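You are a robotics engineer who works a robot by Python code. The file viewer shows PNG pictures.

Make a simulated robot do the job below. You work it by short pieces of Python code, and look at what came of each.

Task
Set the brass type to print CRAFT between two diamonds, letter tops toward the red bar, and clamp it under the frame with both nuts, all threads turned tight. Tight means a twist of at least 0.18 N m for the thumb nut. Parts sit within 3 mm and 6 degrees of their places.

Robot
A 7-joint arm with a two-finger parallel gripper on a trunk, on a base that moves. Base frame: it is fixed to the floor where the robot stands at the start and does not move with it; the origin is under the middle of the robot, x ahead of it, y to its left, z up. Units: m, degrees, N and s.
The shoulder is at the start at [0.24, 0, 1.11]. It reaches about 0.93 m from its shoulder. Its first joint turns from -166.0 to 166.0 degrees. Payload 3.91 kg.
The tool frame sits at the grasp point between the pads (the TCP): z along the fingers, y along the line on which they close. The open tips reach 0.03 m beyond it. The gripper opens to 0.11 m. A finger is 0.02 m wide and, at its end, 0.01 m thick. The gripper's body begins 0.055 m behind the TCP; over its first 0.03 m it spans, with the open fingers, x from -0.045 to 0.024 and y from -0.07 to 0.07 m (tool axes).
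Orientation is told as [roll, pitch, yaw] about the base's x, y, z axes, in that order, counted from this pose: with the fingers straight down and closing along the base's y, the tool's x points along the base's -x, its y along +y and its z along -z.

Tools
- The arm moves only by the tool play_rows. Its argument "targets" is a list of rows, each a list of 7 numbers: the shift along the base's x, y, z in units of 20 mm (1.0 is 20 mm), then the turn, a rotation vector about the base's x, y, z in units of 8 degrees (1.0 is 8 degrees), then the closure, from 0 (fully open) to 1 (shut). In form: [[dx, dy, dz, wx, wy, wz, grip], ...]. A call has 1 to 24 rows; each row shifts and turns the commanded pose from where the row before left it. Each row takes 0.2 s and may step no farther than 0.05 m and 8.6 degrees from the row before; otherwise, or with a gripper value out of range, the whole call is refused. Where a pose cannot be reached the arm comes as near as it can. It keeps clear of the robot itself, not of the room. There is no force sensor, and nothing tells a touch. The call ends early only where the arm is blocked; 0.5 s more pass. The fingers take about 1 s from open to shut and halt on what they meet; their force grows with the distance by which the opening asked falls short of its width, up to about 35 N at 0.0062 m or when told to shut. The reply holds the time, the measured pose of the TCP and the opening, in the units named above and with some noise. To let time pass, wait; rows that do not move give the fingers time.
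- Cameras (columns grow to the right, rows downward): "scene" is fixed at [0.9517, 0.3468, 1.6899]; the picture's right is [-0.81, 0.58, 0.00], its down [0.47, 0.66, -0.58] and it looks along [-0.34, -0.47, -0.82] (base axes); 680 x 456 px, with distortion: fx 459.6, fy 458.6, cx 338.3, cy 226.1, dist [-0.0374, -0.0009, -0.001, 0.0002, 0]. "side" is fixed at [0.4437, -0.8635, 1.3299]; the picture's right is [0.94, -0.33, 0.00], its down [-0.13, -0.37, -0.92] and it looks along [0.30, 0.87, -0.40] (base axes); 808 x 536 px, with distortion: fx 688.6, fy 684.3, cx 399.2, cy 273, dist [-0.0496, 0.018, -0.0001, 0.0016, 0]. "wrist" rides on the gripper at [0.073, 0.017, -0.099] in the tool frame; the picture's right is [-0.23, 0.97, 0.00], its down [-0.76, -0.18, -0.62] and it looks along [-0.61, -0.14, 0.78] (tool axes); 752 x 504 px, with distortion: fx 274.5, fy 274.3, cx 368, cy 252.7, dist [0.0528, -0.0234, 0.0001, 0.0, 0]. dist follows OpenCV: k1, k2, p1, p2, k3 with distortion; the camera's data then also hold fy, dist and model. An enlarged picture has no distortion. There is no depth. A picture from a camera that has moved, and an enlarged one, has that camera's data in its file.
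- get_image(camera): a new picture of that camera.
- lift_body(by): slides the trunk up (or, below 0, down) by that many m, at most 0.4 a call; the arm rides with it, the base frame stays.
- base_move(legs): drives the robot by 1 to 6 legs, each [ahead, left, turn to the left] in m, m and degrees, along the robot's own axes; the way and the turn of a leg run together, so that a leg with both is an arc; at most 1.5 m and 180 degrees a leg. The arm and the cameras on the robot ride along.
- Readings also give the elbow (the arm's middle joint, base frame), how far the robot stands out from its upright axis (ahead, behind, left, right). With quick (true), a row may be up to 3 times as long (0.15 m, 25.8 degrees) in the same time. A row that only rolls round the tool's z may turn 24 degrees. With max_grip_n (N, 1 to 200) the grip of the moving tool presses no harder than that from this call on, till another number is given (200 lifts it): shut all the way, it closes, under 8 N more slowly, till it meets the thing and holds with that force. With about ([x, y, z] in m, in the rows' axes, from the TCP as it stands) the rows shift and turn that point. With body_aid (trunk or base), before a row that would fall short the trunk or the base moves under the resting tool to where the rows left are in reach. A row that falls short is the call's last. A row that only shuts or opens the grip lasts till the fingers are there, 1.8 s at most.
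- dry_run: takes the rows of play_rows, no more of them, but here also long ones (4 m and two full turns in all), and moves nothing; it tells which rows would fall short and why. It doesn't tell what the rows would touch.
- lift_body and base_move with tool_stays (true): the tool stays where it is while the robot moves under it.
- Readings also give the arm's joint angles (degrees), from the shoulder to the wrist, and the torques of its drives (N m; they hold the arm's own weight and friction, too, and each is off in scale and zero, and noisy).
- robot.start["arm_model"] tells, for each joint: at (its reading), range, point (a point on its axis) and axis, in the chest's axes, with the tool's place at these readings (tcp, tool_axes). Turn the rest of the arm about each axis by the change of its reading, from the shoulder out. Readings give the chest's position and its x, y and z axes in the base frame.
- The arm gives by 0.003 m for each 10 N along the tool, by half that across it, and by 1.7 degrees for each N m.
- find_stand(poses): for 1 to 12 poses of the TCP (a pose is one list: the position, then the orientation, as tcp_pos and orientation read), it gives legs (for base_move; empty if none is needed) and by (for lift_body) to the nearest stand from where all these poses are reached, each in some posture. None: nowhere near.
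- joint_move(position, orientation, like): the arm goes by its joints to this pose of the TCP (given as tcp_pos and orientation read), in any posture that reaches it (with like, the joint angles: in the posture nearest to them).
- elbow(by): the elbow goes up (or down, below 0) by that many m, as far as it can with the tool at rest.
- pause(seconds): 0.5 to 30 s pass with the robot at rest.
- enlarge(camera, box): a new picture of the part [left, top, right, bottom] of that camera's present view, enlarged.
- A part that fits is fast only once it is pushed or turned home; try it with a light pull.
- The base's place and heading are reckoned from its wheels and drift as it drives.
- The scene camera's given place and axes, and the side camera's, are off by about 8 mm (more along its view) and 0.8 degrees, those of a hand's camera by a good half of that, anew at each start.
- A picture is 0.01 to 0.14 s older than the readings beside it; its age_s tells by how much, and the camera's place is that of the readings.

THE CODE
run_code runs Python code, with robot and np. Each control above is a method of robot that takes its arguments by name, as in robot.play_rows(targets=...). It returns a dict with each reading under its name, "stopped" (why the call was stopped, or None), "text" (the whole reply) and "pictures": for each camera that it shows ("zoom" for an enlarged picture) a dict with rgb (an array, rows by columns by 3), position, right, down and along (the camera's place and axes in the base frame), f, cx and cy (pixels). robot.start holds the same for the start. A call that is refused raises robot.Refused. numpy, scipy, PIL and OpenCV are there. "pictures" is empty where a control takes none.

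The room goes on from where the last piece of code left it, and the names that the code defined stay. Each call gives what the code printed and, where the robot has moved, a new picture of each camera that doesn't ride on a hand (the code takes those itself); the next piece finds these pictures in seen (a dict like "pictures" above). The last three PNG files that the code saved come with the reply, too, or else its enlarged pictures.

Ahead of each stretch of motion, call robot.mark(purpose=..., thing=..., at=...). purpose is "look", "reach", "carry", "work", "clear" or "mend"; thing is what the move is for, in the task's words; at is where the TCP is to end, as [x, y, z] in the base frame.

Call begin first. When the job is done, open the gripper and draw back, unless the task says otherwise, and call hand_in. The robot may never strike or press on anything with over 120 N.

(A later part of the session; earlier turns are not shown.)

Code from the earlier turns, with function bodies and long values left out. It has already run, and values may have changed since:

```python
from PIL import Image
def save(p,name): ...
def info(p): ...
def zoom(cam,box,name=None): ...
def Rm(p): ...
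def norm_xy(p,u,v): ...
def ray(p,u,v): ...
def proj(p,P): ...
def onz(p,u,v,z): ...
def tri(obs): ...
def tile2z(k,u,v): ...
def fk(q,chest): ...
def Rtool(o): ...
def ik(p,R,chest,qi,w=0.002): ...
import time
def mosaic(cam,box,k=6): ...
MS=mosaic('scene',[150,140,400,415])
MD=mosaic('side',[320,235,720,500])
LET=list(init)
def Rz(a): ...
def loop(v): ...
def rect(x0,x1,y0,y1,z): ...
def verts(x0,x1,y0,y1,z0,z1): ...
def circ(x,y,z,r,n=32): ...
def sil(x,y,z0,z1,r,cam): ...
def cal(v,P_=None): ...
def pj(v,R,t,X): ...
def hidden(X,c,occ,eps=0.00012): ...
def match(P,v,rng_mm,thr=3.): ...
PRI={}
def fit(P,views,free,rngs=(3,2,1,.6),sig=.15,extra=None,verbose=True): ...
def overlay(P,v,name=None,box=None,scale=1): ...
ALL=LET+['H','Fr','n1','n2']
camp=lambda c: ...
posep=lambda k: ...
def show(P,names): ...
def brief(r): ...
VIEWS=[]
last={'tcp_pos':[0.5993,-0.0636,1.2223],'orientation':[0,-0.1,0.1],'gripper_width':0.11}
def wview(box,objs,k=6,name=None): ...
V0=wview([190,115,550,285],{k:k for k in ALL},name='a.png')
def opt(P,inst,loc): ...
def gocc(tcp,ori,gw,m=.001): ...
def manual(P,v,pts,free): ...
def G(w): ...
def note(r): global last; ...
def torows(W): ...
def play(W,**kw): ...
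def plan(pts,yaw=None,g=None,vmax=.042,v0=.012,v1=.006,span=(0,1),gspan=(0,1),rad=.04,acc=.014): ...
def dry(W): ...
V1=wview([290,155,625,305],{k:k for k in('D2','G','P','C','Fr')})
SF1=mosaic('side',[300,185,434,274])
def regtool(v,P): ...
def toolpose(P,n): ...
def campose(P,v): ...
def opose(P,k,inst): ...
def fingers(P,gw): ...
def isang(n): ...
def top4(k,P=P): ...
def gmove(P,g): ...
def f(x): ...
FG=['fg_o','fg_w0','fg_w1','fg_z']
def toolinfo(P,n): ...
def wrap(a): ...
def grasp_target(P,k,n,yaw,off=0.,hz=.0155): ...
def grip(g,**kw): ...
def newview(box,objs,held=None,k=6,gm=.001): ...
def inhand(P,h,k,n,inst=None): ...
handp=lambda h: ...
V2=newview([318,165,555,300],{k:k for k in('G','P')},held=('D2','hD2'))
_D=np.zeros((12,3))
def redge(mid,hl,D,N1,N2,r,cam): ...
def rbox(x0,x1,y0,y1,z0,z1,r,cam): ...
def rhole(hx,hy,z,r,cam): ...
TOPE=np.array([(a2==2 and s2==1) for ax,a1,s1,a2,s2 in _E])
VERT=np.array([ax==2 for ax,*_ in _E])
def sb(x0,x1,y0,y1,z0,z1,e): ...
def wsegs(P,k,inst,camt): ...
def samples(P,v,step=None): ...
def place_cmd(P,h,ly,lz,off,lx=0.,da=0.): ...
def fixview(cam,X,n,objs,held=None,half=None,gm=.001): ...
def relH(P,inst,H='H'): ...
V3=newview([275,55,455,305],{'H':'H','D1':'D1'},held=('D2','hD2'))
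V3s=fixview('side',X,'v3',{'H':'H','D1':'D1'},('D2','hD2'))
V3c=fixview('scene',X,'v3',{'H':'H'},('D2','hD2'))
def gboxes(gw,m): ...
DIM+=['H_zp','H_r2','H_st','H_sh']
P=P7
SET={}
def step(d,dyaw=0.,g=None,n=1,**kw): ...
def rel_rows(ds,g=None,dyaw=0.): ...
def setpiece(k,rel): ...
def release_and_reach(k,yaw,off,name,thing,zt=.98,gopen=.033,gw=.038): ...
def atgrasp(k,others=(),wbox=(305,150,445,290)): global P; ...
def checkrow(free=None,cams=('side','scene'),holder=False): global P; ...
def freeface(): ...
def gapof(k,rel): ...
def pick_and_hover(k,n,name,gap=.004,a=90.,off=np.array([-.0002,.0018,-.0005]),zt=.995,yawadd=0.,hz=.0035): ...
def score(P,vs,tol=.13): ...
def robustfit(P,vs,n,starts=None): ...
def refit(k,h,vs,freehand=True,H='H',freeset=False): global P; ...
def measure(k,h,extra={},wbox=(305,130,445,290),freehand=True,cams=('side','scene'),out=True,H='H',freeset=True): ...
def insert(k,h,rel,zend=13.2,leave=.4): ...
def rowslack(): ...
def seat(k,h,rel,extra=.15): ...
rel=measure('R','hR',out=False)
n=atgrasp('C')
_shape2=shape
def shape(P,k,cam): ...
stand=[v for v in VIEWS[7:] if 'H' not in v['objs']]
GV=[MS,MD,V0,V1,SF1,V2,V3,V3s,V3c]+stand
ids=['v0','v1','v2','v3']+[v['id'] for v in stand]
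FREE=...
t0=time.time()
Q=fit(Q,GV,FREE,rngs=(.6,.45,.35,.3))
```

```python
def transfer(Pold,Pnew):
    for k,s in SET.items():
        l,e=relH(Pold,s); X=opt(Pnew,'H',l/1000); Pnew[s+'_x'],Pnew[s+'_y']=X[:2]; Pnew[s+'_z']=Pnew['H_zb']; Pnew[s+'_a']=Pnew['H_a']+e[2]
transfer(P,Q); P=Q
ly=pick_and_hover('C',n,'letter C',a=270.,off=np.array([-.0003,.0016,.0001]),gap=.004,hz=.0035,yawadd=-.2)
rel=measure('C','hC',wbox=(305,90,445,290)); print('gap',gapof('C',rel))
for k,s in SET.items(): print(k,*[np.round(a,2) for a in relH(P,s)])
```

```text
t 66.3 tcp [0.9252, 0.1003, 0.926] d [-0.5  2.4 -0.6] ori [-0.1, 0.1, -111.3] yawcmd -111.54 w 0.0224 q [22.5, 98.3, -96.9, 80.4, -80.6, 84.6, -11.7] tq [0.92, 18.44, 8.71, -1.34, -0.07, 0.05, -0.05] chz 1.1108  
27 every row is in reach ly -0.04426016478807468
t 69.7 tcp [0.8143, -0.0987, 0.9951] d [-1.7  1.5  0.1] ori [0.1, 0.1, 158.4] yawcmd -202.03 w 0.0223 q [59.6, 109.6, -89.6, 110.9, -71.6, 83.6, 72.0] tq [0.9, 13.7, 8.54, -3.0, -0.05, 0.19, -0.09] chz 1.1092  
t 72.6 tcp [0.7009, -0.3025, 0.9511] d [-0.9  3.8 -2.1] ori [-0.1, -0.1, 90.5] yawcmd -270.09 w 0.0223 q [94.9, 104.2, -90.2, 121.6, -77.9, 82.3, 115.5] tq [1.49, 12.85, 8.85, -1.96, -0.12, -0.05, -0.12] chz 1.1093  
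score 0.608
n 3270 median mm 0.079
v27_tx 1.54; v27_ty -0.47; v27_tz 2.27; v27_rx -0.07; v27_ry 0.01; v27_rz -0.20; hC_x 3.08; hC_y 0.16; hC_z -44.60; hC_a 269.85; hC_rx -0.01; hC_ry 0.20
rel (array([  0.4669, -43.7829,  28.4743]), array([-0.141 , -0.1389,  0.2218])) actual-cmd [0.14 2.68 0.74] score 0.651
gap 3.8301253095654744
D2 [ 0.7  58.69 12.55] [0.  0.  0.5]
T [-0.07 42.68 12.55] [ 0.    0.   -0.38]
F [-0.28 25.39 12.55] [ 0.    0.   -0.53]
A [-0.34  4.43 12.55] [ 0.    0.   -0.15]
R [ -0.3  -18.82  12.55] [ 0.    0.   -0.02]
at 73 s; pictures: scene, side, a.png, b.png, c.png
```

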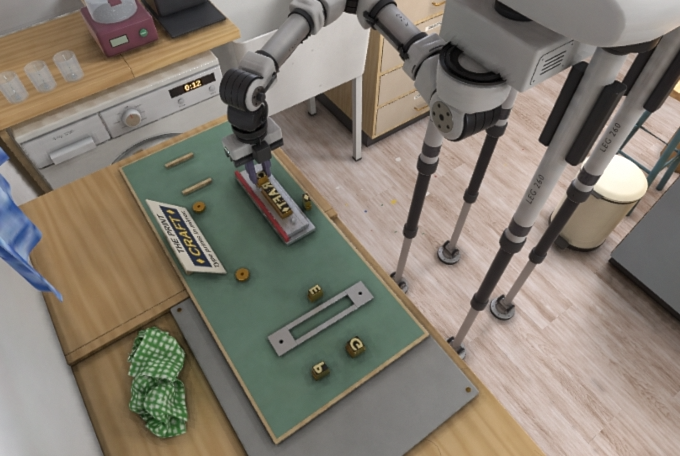

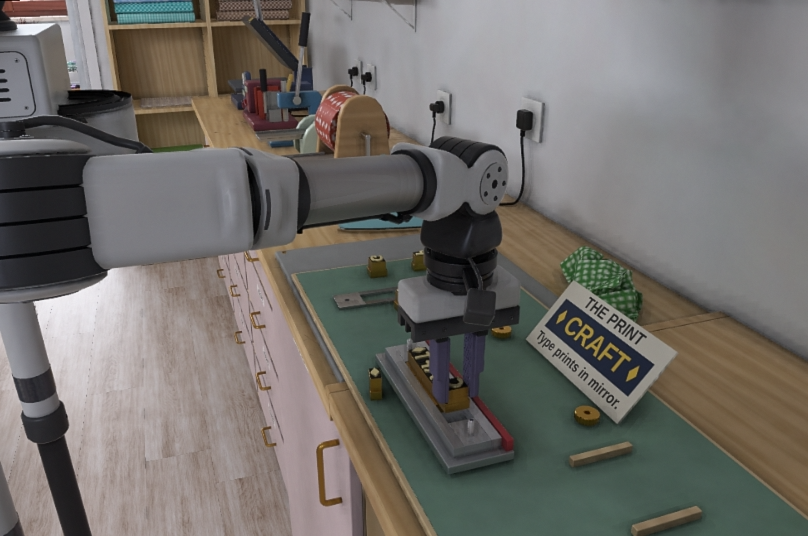

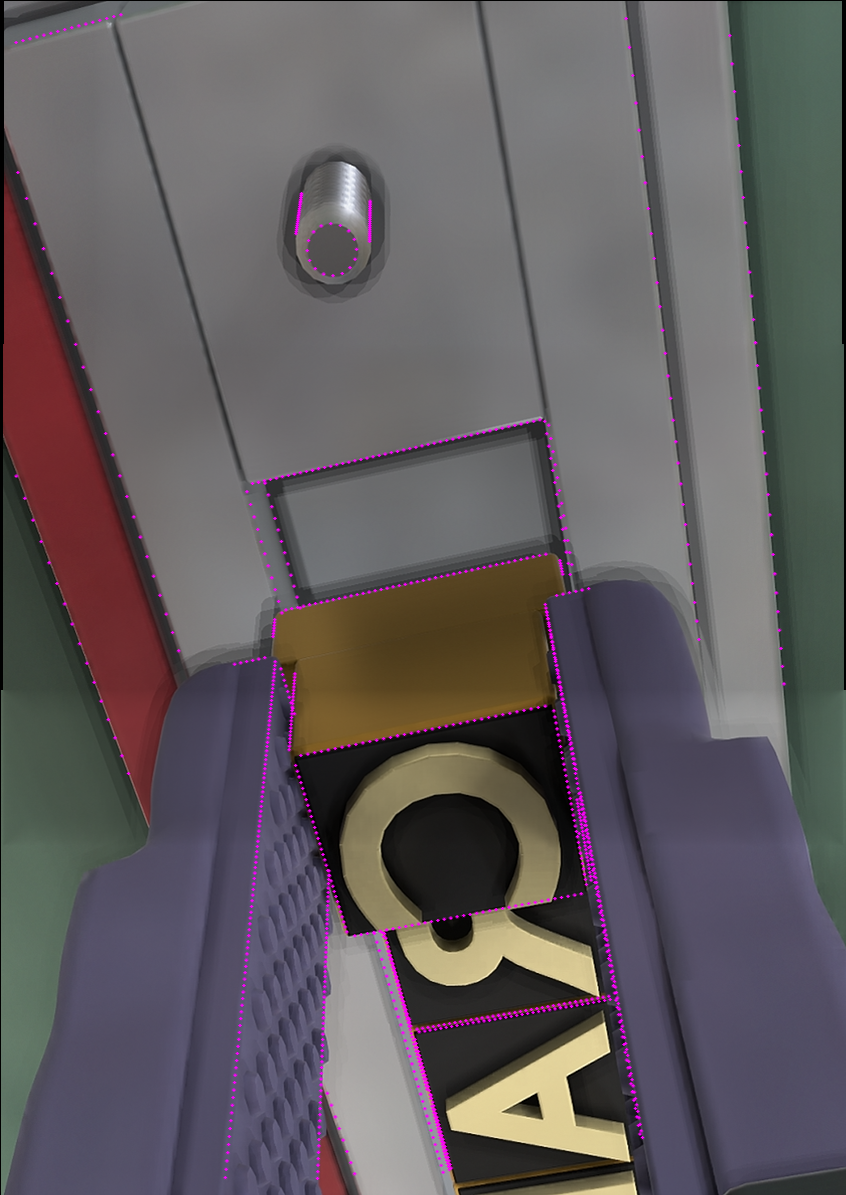

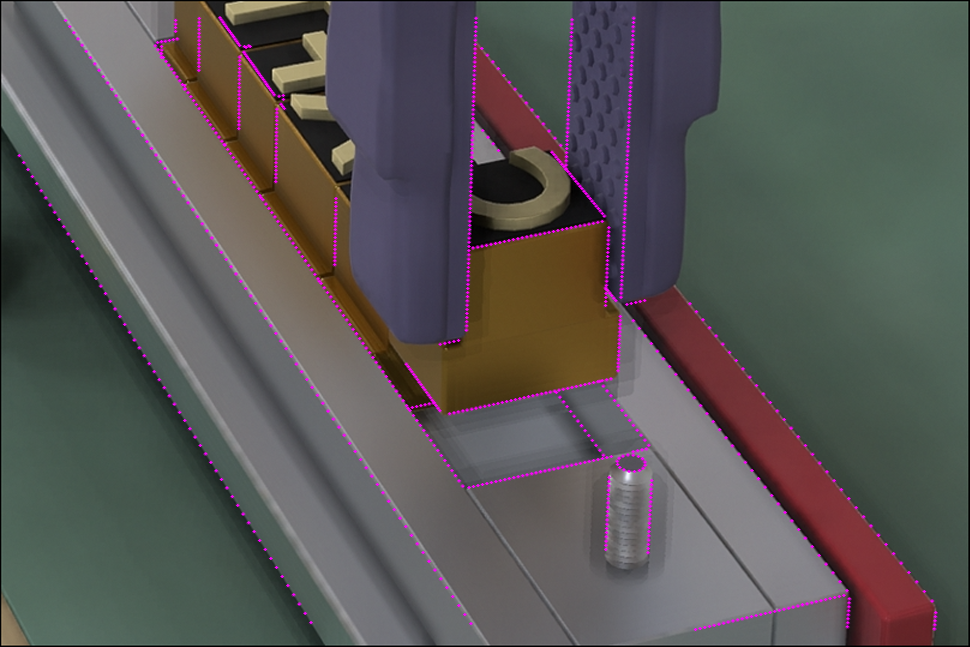

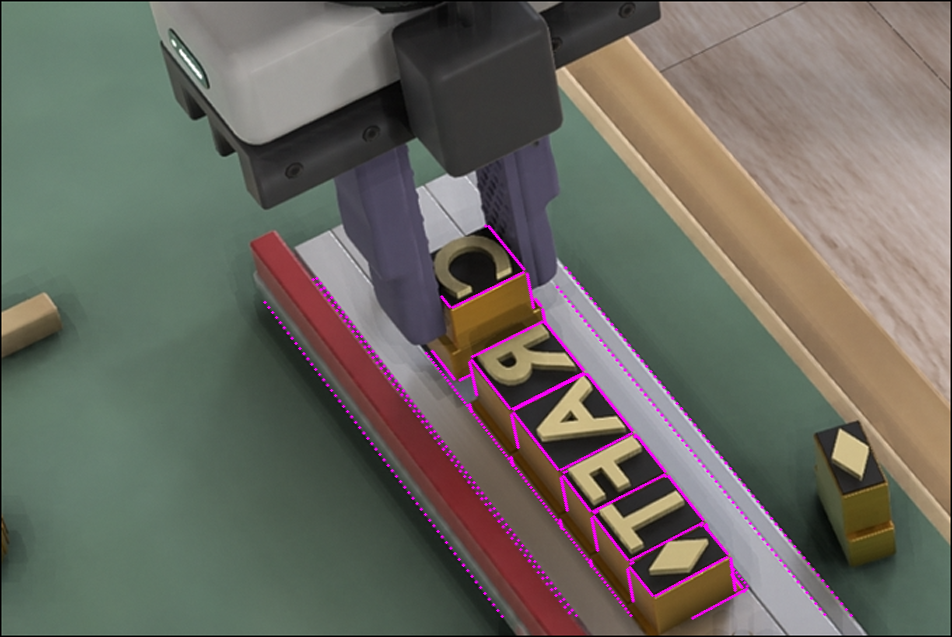

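```python
play(rel_rows([(-.35,.8,-1.8),(-.45,1.2,-3.4)]))
rel=measure('C','hC',out=False,wbox=(305,90,445,290)); print('gap',gapof('C',rel))
if abs(rel[0][0])<.4:
    dx=-rel[0][0]*.85; dz=13.0-rel[0][2]; gp=gapof('C',rel)
    play(rel_rows([(dx,0,-2),(dx,0,-5),(dx,gp*.4,dz+2),(dx,gp*.8,dz)]))
    rel=measure('C','hC',out=False,wbox=(305,90,445,290)); print('gap',gapof('C',rel))
overlay(P,measure.vs[0],'a.png',[150,350,700,1150],1.6)
```

```text
t 73.3 tcp [0.7013, -0.3024, 0.9496] d [-0.   2.7 -0.2] ori [-0.1, -0.1, 90.5] yawcmd -270.09 w 0.0223 q [94.7, 104.1, -90.6, 121.6, -78.2, 82.1, 115.7] tq [1.67, 12.64, 8.41, -1.93, -0.18, -0.06, -0.1] chz 1.1093  
score 0.644
n 3213 median mm 0.068
v28_tx 1.35; v28_ty 0.44; v28_tz 0.26; v28_rx 0.07; v28_ry -0.04; v28_rz -0.18; hC_x 3.30; hC_y 0.08; hC_z -45.09; hC_a 269.78; hC_rx -0.04; hC_ry 0.24
rel (array([  0.9392, -42.8374,  24.1329]), array([-0.0304, -0.1817,  0.1701])) actual-cmd [0.97 2.08 0.28] score 0.663
gap 3.008315857505931
at 73 s; pictures: scene, side, a.png
```

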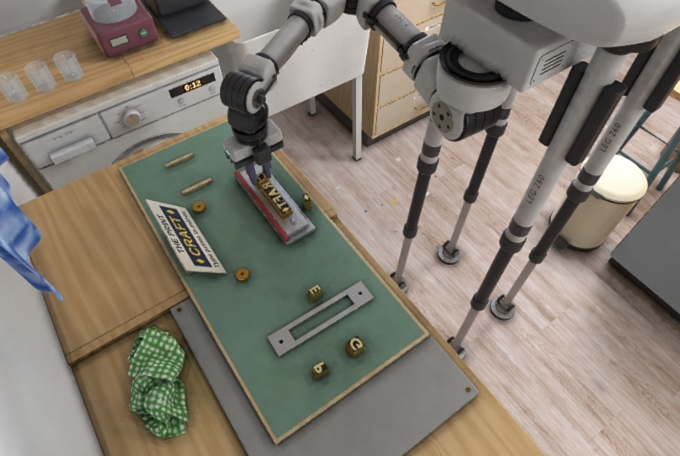

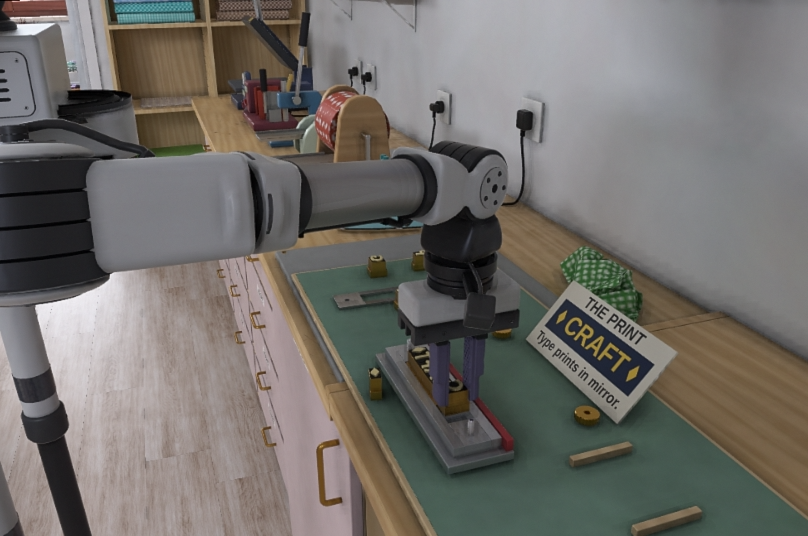

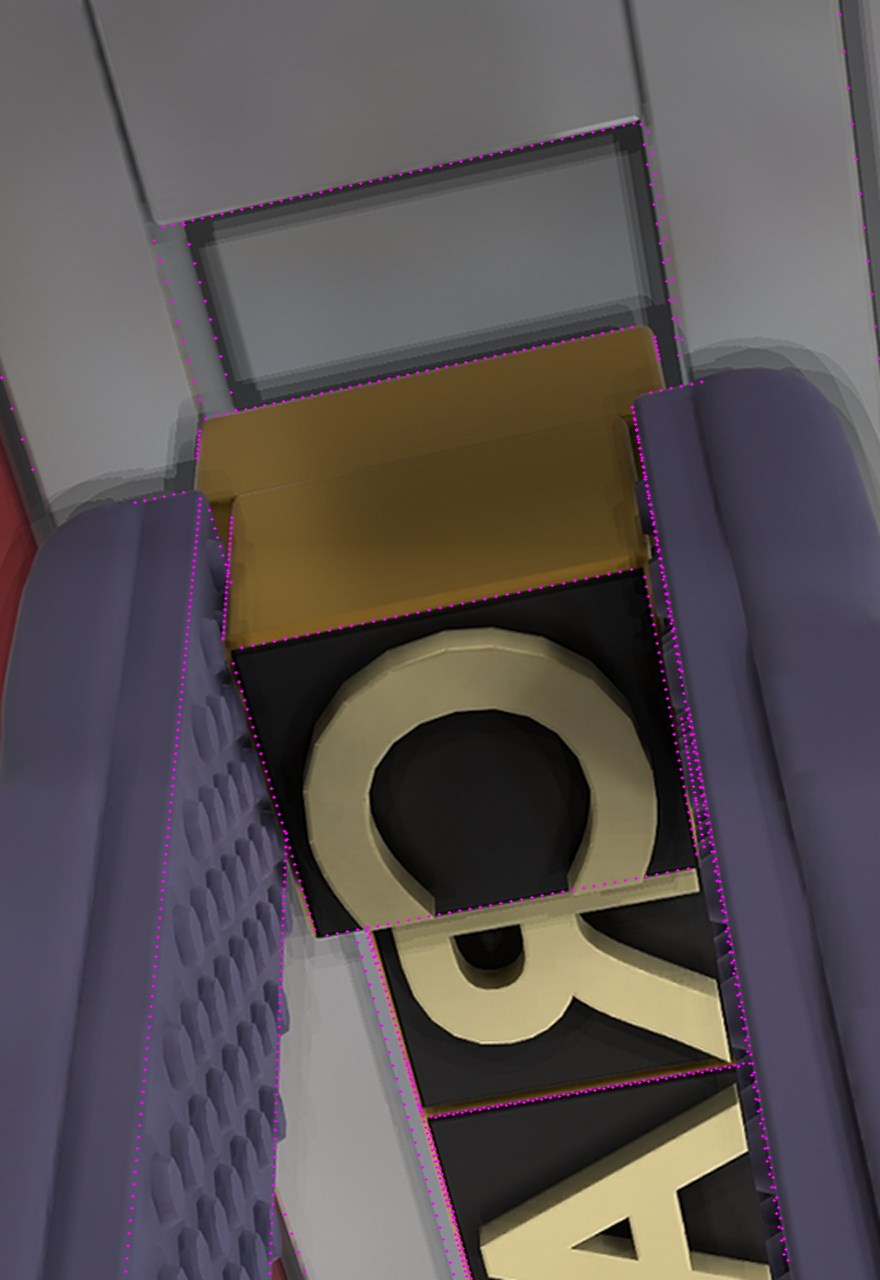

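```python
play(rel_rows([(-.95,0,.1)]))
rel=measure('C','hC',out=False,wbox=(305,90,445,290)); print('gap',gapof('C',rel))
if abs(rel[0][0])<.45:
    dx=-rel[0][0]*.85-.1; dz=13.0-rel[0][2]; gp=gapof('C',rel)
    play(rel_rows([(dx,0,-1.5),(dx,0,-4.5),(dx,gp*.4,dz+2),(dx,gp*.8,dz)]))
    rel=measure('C','hC',out=False,wbox=(305,90,445,290)); print('gap',gapof('C',rel))
overlay(P,measure.vs[0],'a.png',[150,350,700,1150],1.6)
```

```text
t 73.9 tcp [0.7005, -0.3038, 0.9503] d [0.1 1.3 0.4] ori [-0.1, -0.1, 90.4] yawcmd -270.09 w 0.0223 q [94.9, 104.1, -90.6, 121.8, -78.2, 82.0, 115.7] tq [1.14, 13.21, 8.95, -1.8, -0.07, 0.14, -0.16] chz 1.1093  
score 0.667
n 3240 median mm 0.07
v29_tx 0.77; v29_ty 1.57; v29_tz -0.55; v29_rx -0.02; v29_ry -0.03; v29_rz -0.08; hC_x 3.26; hC_y 0.19; hC_z -45.02; hC_a 269.96; hC_rx 0.20; hC_ry 0.29
rel (array([ -0.2586, -42.4786,  23.1676]), array([-0.1431,  0.0344,  0.3596])) actual-cmd [ 0.82  2.53 -0.86] score 0.669
gap 2.6851452385227432
t 74.9 tcp [0.7001, -0.3013, 0.9392] d [-0.4  1.7 -0.5] ori [-0.3, 0.0, 90.5] yawcmd -270.09 w 0.0223 q [94.7, 103.5, -91.7, 122.4, -79.5, 81.1, 116.3] tq [1.37, 12.22, 7.55, -1.09, 0.24, 0.54, -0.11] chz 1.1093  
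score 0.663
n 3098 median mm 0.065
v30_tx 0.75; v30_ty 0.07; v30_tz 0.81; v30_rx 0.03; v30_ry 0.03; v30_rz -0.18; hC_x 3.21; hC_y 0.26; hC_z -44.78; hC_a 270.03; hC_rx 0.32; hC_ry 0.10
rel (array([ -0.5584, -41.3466,  14.9324]), array([-0.0061,  0.0081,  0.4461])) actual-cmd [0.35 1.61 0.84] score 0.681
gap 1.3843204146090144
at 75 s; pictures: scene, side, a.png
```

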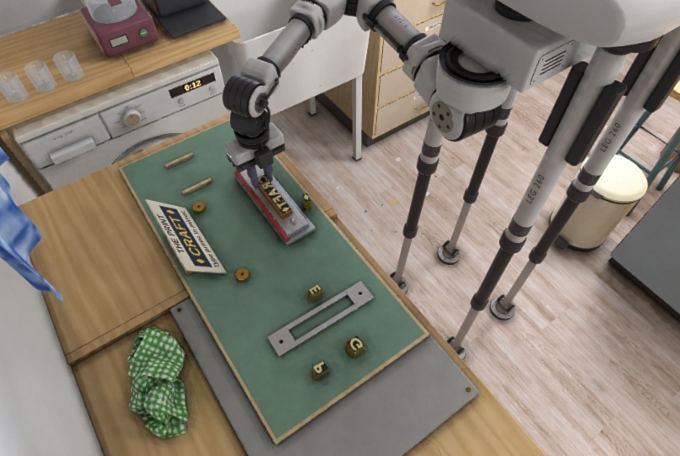

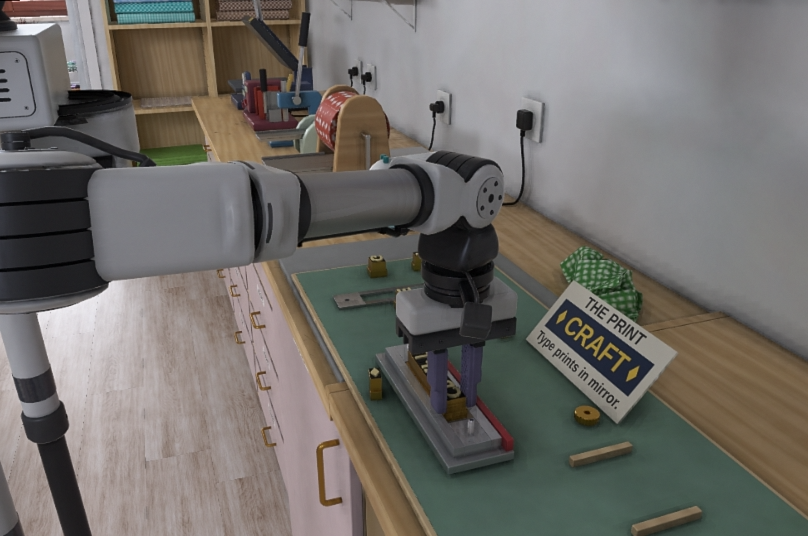

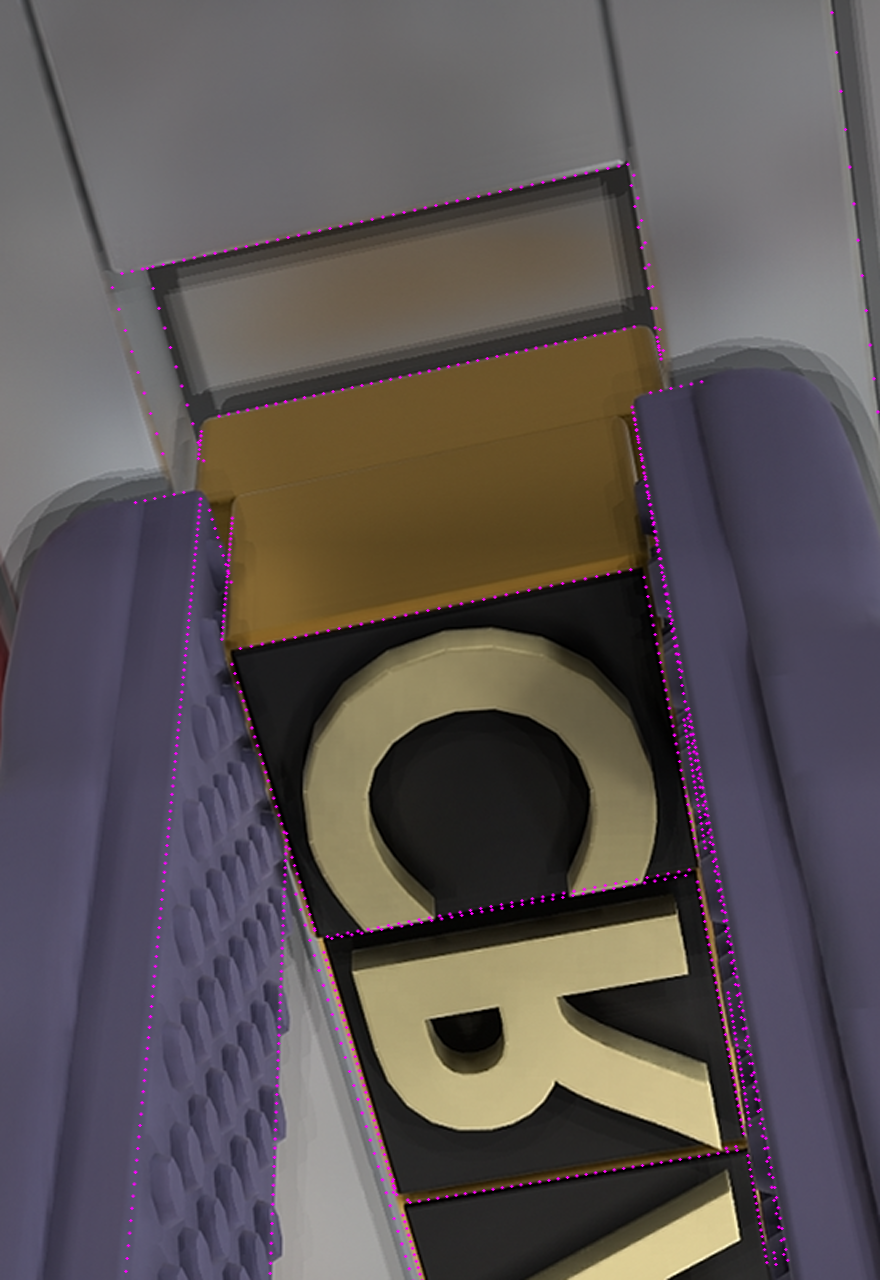

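```python
play(rel_rows([(.6,1.4,-.9),(.6,2.3,-1.6),(.6,2.3,-2.6)],dyaw=-.3))
rel=measure('C','hC',out=False,wbox=(305,90,445,290)); print('gap',gapof('C',rel),'room',rel[0][1]-P['C_w']*500+P['H_sl']*500-P['D1_w']*1000)
for k,s in SET.items(): print(k,*[np.round(a,2) for a in relH(P,s)])
overlay(P,measure.vs[0],'a.png',[150,350,700,1150],1.6)
```

```text
t 75.9 tcp [0.7007, -0.301, 0.9388] d [-0.4 -0.3  1.7] ori [0.0, 0.0, 89.8] yawcmd -270.39 w 0.0223 q [94.3, 103.6, -92.0, 122.4, -79.6, 81.2, 117.2] tq [-0.22, 12.5, 8.23, -0.49, 0.59, -0.15, 0.01] chz 1.1093  
score 0.651
n 3139 median mm 0.066
v31_tx 0.79; v31_ty 0.36; v31_tz 0.02; v31_rx 0.05; v31_ry 0.04; v31_rz 0.01; hC_x 3.43; hC_y -0.00; hC_z -45.22; hC_a 269.86; hC_rx -0.09; hC_ry 0.28
rel (array([ -0.3768, -40.0974,  12.5772]), array([-0.2802, -0.0843, -0.2155])) actual-cmd [-0.11  0.4   1.53] score 0.67
gap -0.026941937651418613 room 1.6589091485624206
D2 [ 0.7  58.66 12.55] [0.   0.   0.46]
T [-0.03 42.67 12.55] [ 0.   0.  -0.4]
F [-0.21 25.33 12.55] [ 0.    0.   -0.41]
A [-0.13  4.33 12.55] [ 0.    0.   -0.29]
R [ -0.42 -18.99  12.55] [ 0.    0.   -0.02]
at 76 s; pictures: scene, side, a.png
```

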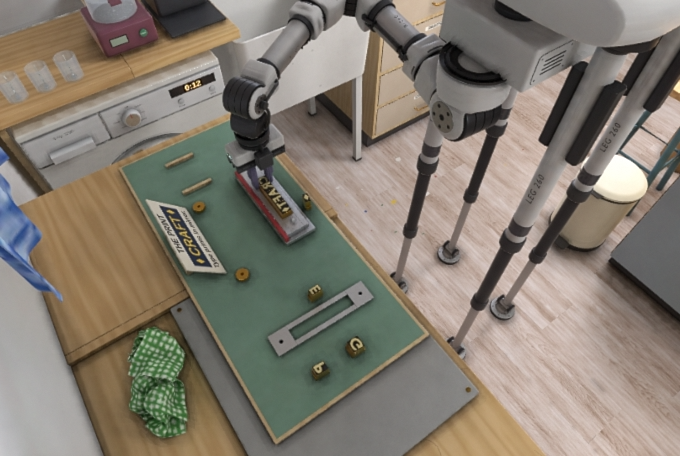

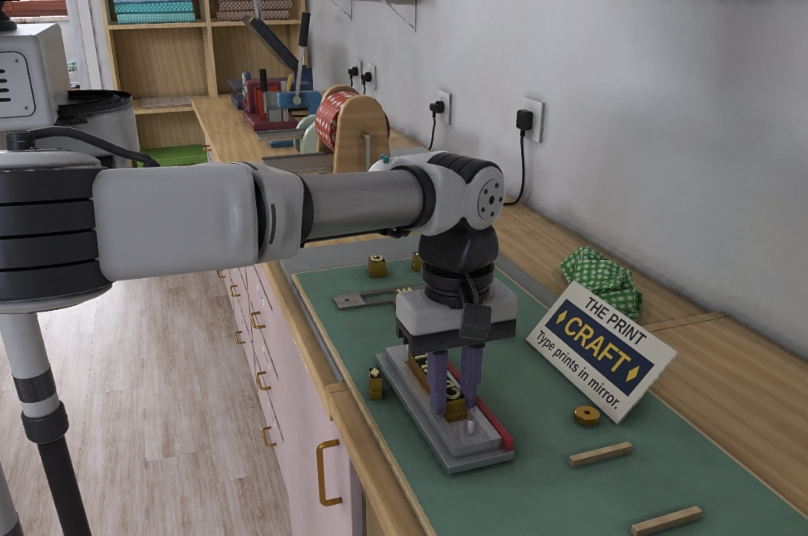

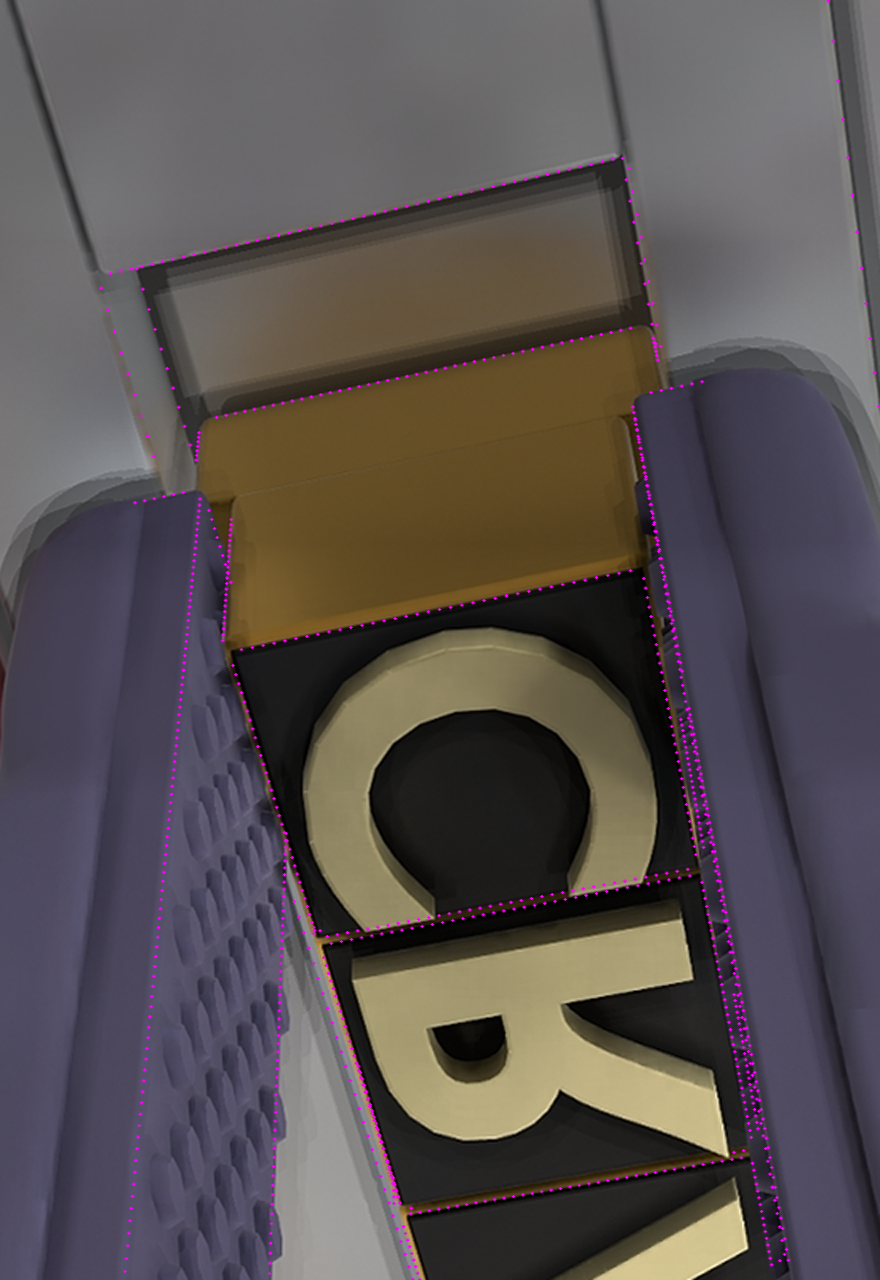

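```python
setpiece('C',rel)
OFF=np.array([-.0003,.0016,.0002])
release_and_reach('D1',P['D1_a']-270,-.0049,'second diamond','letter C',zt=.972,gw=.036)
atgrasp.side=True
n=atgrasp('D1'); print(last['elbow'])
```

```text
t 76.7 tcp [0.6991, -0.2992, 0.9372] d [-2.   1.5  0.1] ori [0.0, 0.1, 89.8] yawcmd -270.39 w 0.0324 q [94.3, 103.6, -92.1, 122.6, -79.8, 81.0, 117.5] tq [1.59, 12.39, 7.97, -2.45, -0.06, 0.06, -0.07] chz 1.1093  
13 every row is in reach
t 79.7 tcp [0.6503, -0.2095, 0.9265] d [1.1 3.2 0.4] ori [-0.1, 0.1, 166.8] yawcmd -193.47 w 0.0363 q [93.9, 97.7, -88.4, 138.6, -83.7, 85.1, 57.9] tq [0.95, 10.72, 7.15, -1.22, -0.18, 0.01, -0.03] chz 1.1075  
n 828 median mm 0.06
tip centre in piece frame [ 2.08 -5.24 21.18] tool [ -0.11   0.12 166.73] dyaw -179.79 actual-cmd [ 0.45  3.51 -0.12]
[0.3727, -0.4369, 1.1561]
at 80 s; pictures: scene, side, a.png, b.png
```

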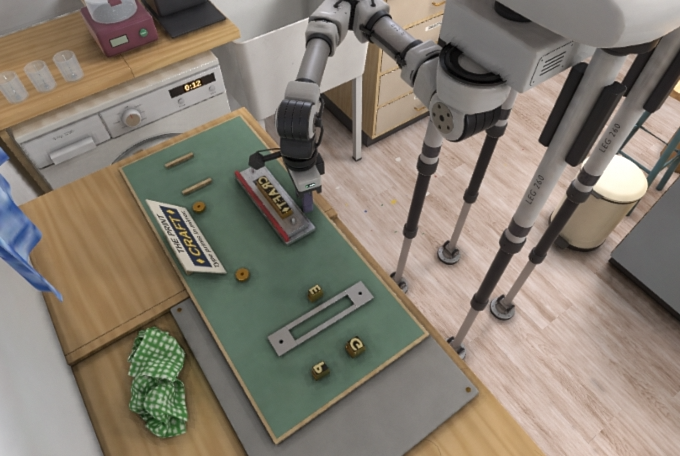

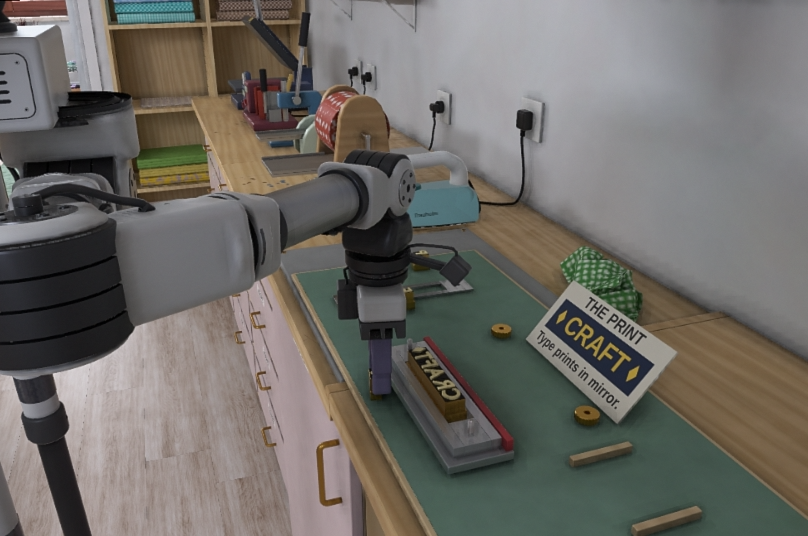

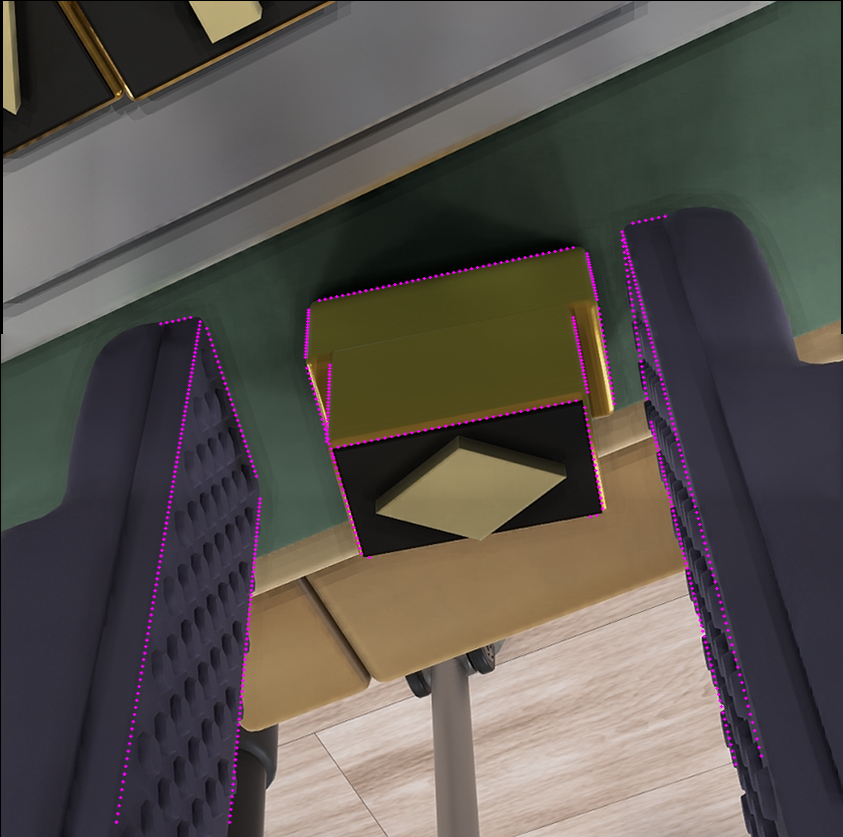

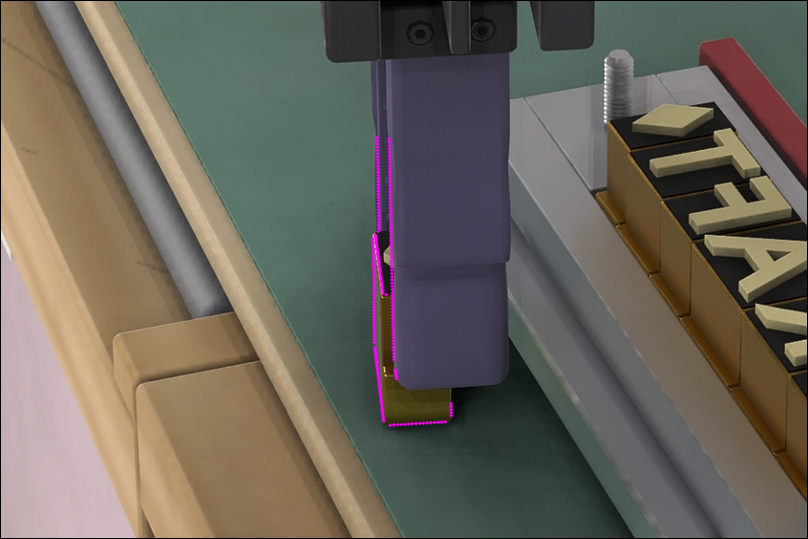

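```python
play(rel_rows([(-.5,-2.0,0)],g=G(.030)))
n=atgrasp('D1'); checkrow(free=['C'])
ly=pick_and_hover('D1',n,'second diamond',a=270.,off=np.array([.0004,.0024,.0001]),gap=.003,hz=.0045,yawadd=-.4,zt=.985)
rel=measure('D1','hD1',wbox=(305,90,445,290)); print('gap',gapof('D1',rel))
for k,s in SET.items(): print(k,*[np.round(a,2) for a in relH(P,s)])
```

```text
t 80.5 tcp [0.6476, -0.2113, 0.9271] d [-1.1  3.4  1. ] ori [-0.1, 0.2, 166.8] yawcmd -193.47 w 0.0297 q [94.3, 97.7, -88.4, 138.7, -83.8, 85.1, 57.5] tq [1.26, 11.01, 7.06, -1.05, -0.12, 0.07, -0.05] chz 1.1075  
n 789 median mm 0.067
tip centre in piece frame [-0.15 -5.12 20.62] tool [ -0.17   0.23 166.74] dyaw -179.79 actual-cmd [ 0.27  3.36 -0.68]
n 3104 median mm 0.108
D2 [ 0.7  58.66 12.55] [0.   0.   0.46]
T [-0.03 42.67 12.55] [ 0.   0.  -0.4]
F [-0.21 25.33 12.55] [ 0.    0.   -0.41]
A [-0.13  4.33 12.55] [ 0.    0.   -0.29]
R [ -0.42 -18.99  12.55] [ 0.    0.   -0.02]
C [ -0.71 -40.78  12.55] [ 0.    0.   -0.27]
t 81.3 tcp [0.6476, -0.2113, 0.9272] d [-1.1  3.4  1.1] ori [-0.1, 0.2, 166.8] yawcmd -193.47 w 0.0227 q [94.3, 97.7, -88.3, 138.7, -83.7, 85.2, 57.5] tq [0.83, 11.62, 7.31, -1.08, -0.08, 0.02, -0.07] chz 1.1075  
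14 every row is in reach ly -0.06035578960329279
t 84.5 tcp [0.7021, -0.3208, 0.9545] d [1.1 3.9 0.7] ori [-0.3, 0.2, 89.9] yawcmd -270.29 w 0.0224 q [95.9, 104.4, -90.3, 119.6, -77.8, 82.5, 113.1] tq [1.95, 12.79, 8.2, -1.88, -0.12, 0.02, -0.11] chz 1.1089  
score 0.592
n 3482 median mm 0.076
v34_tx 0.49; v34_ty -0.93; v34_tz 0.93; v34_rx 0.01; v34_ry -0.07; v34_rz -0.17; hD1_x 5.54; hD1_y 0.11; hD1_z -45.54; hD1_a 270.10; hD1_rx 0.00; hD1_ry 0.28
rel (array([  1.0481, -60.2443,  28.7387]), array([-0.4039, -0.3843, -0.0724])) actual-cmd [1.12 2.27 1.36] score 0.661
gap 3.037691363096065
D2 [ 0.65 58.65 12.55] [0.   0.   0.45]
T [-0.07 42.66 12.55] [ 0.    0.   -0.37]
F [-0.25 25.3  12.55] [ 0.    0.   -0.36]
A [-0.46  4.28 12.55] [ 0.    0.   -0.25]
R [ -0.41 -19.14  12.55] [ 0.    0.   -0.07]
C [ -0.51 -40.63  12.55] [ 0.   0.  -0.2]
at 85 s; pictures: scene, side, a.png, b.png, c.png
```

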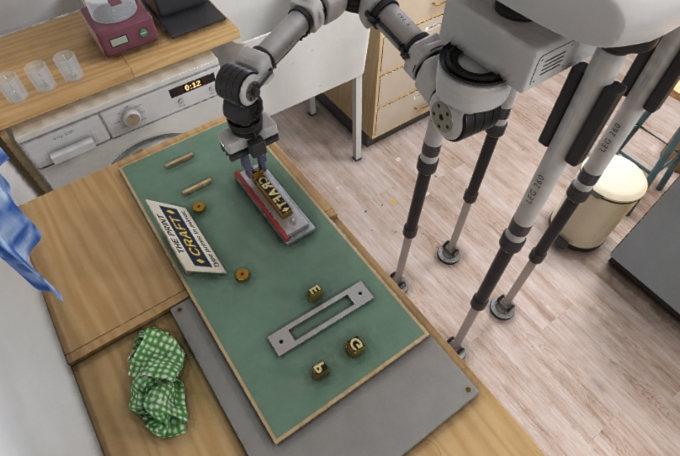

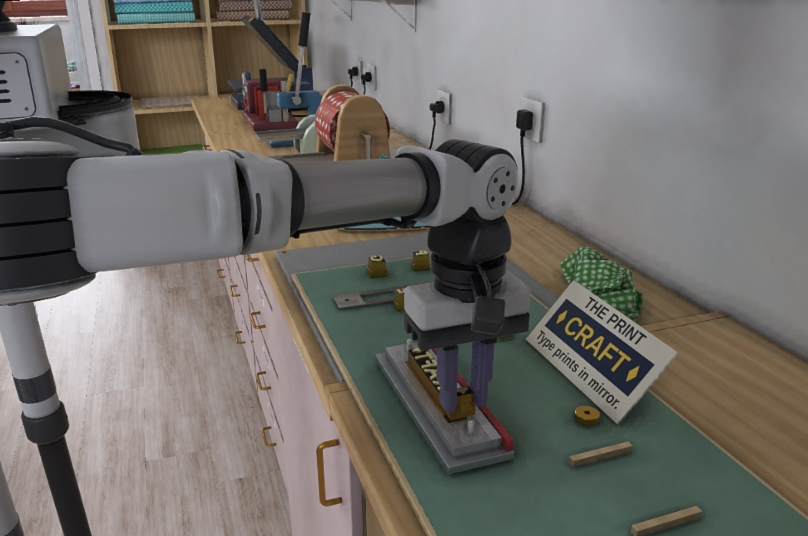

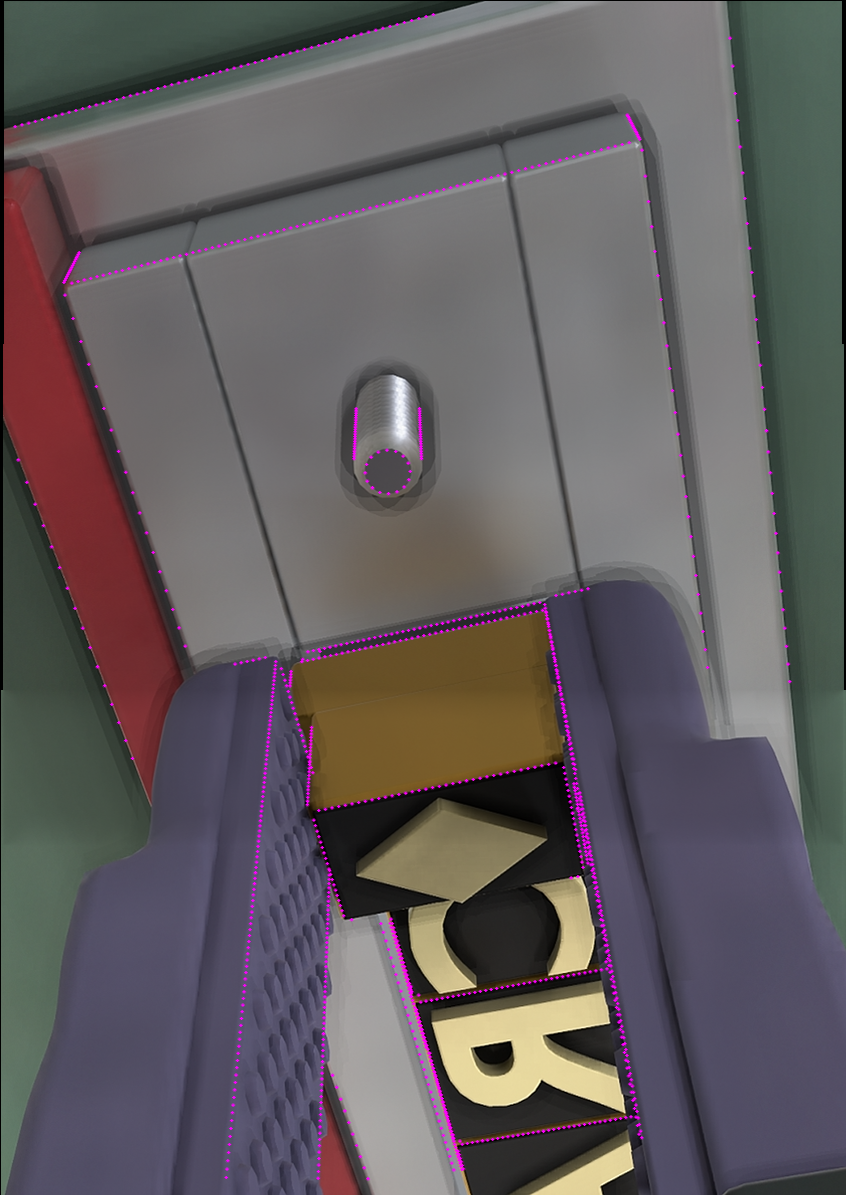

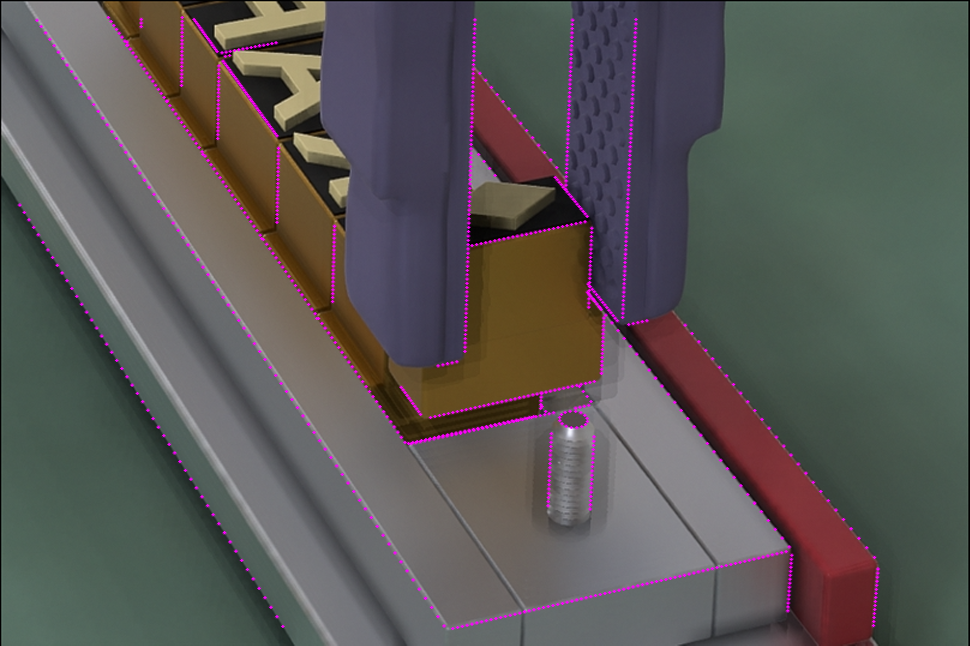

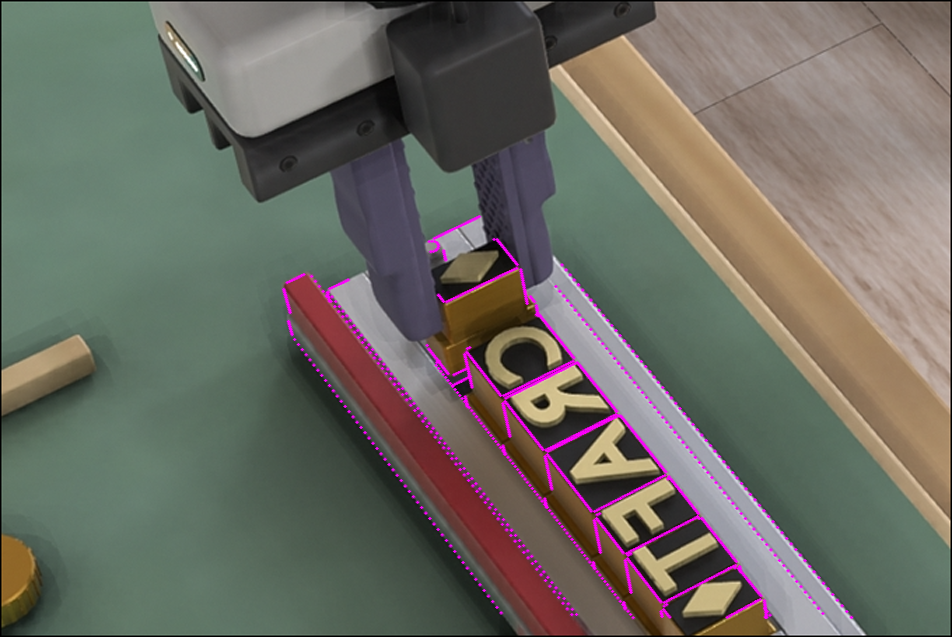

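```python
def endgap(rel): return rel[0][1]-P['D1_w']*500+P['H_sl']*500
play(rel_rows([(-.7,2.0,-1.4),(-1.05,3.4,-2.6)]))
rel=measure('D1','hD1',out=False,wbox=(305,90,445,290)); print('gap',gapof('D1',rel),'end',endgap(rel))
for k,s in SET.items(): print(k,*[np.round(a,2) for a in relH(P,s)])
overlay(P,measure.vs[0],'a.png',[150,450,700,1150],1.6);overlay(P,measure.vs[1],'b.png',[200,100,650,450],2.5)
```

```text
t 85.3 tcp [0.7013, -0.3202, 0.9517] d [1.3 1.1 0.5] ori [0.1, 0.0, 89.9] yawcmd -270.29 w 0.0224 q [95.6, 104.3, -90.6, 119.7, -77.7, 82.5, 113.4] tq [1.07, 12.91, 8.36, -2.06, -0.08, 0.13, -0.07] chz 1.1089  
score 0.647
n 3464 median mm 0.079
v35_tx 0.24; v35_ty 0.07; v35_tz 0.48; v35_rx 0.08; v35_ry -0.05; v35_rz -0.12; hD1_x 5.60; hD1_y 0.19; hD1_z -45.57; hD1_a 270.01; hD1_rx 0.21; hD1_ry 0.18
rel (array([ -0.4045, -57.3687,  25.7169]), array([-0.0265,  0.2561, -0.1374])) actual-cmd [1.14 1.46 0.95] score 0.654
gap 0.20385703667758204 end 0.9639822393792841
D2 [ 0.66 58.62 12.55] [0.   0.   0.45]
T [-0.07 42.64 12.55] [ 0.    0.   -0.38]
F [-0.25 25.27 12.55] [ 0.    0.   -0.34]
A [-0.46  4.24 12.55] [ 0.    0.   -0.15]
R [ -0.46 -19.25  12.55] [ 0.    0.   -0.07]
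C [ -0.21 -40.59  12.55] [ 0.    0.   -0.23]
at 85 s; pictures: scene, side, a.png, b.png
```

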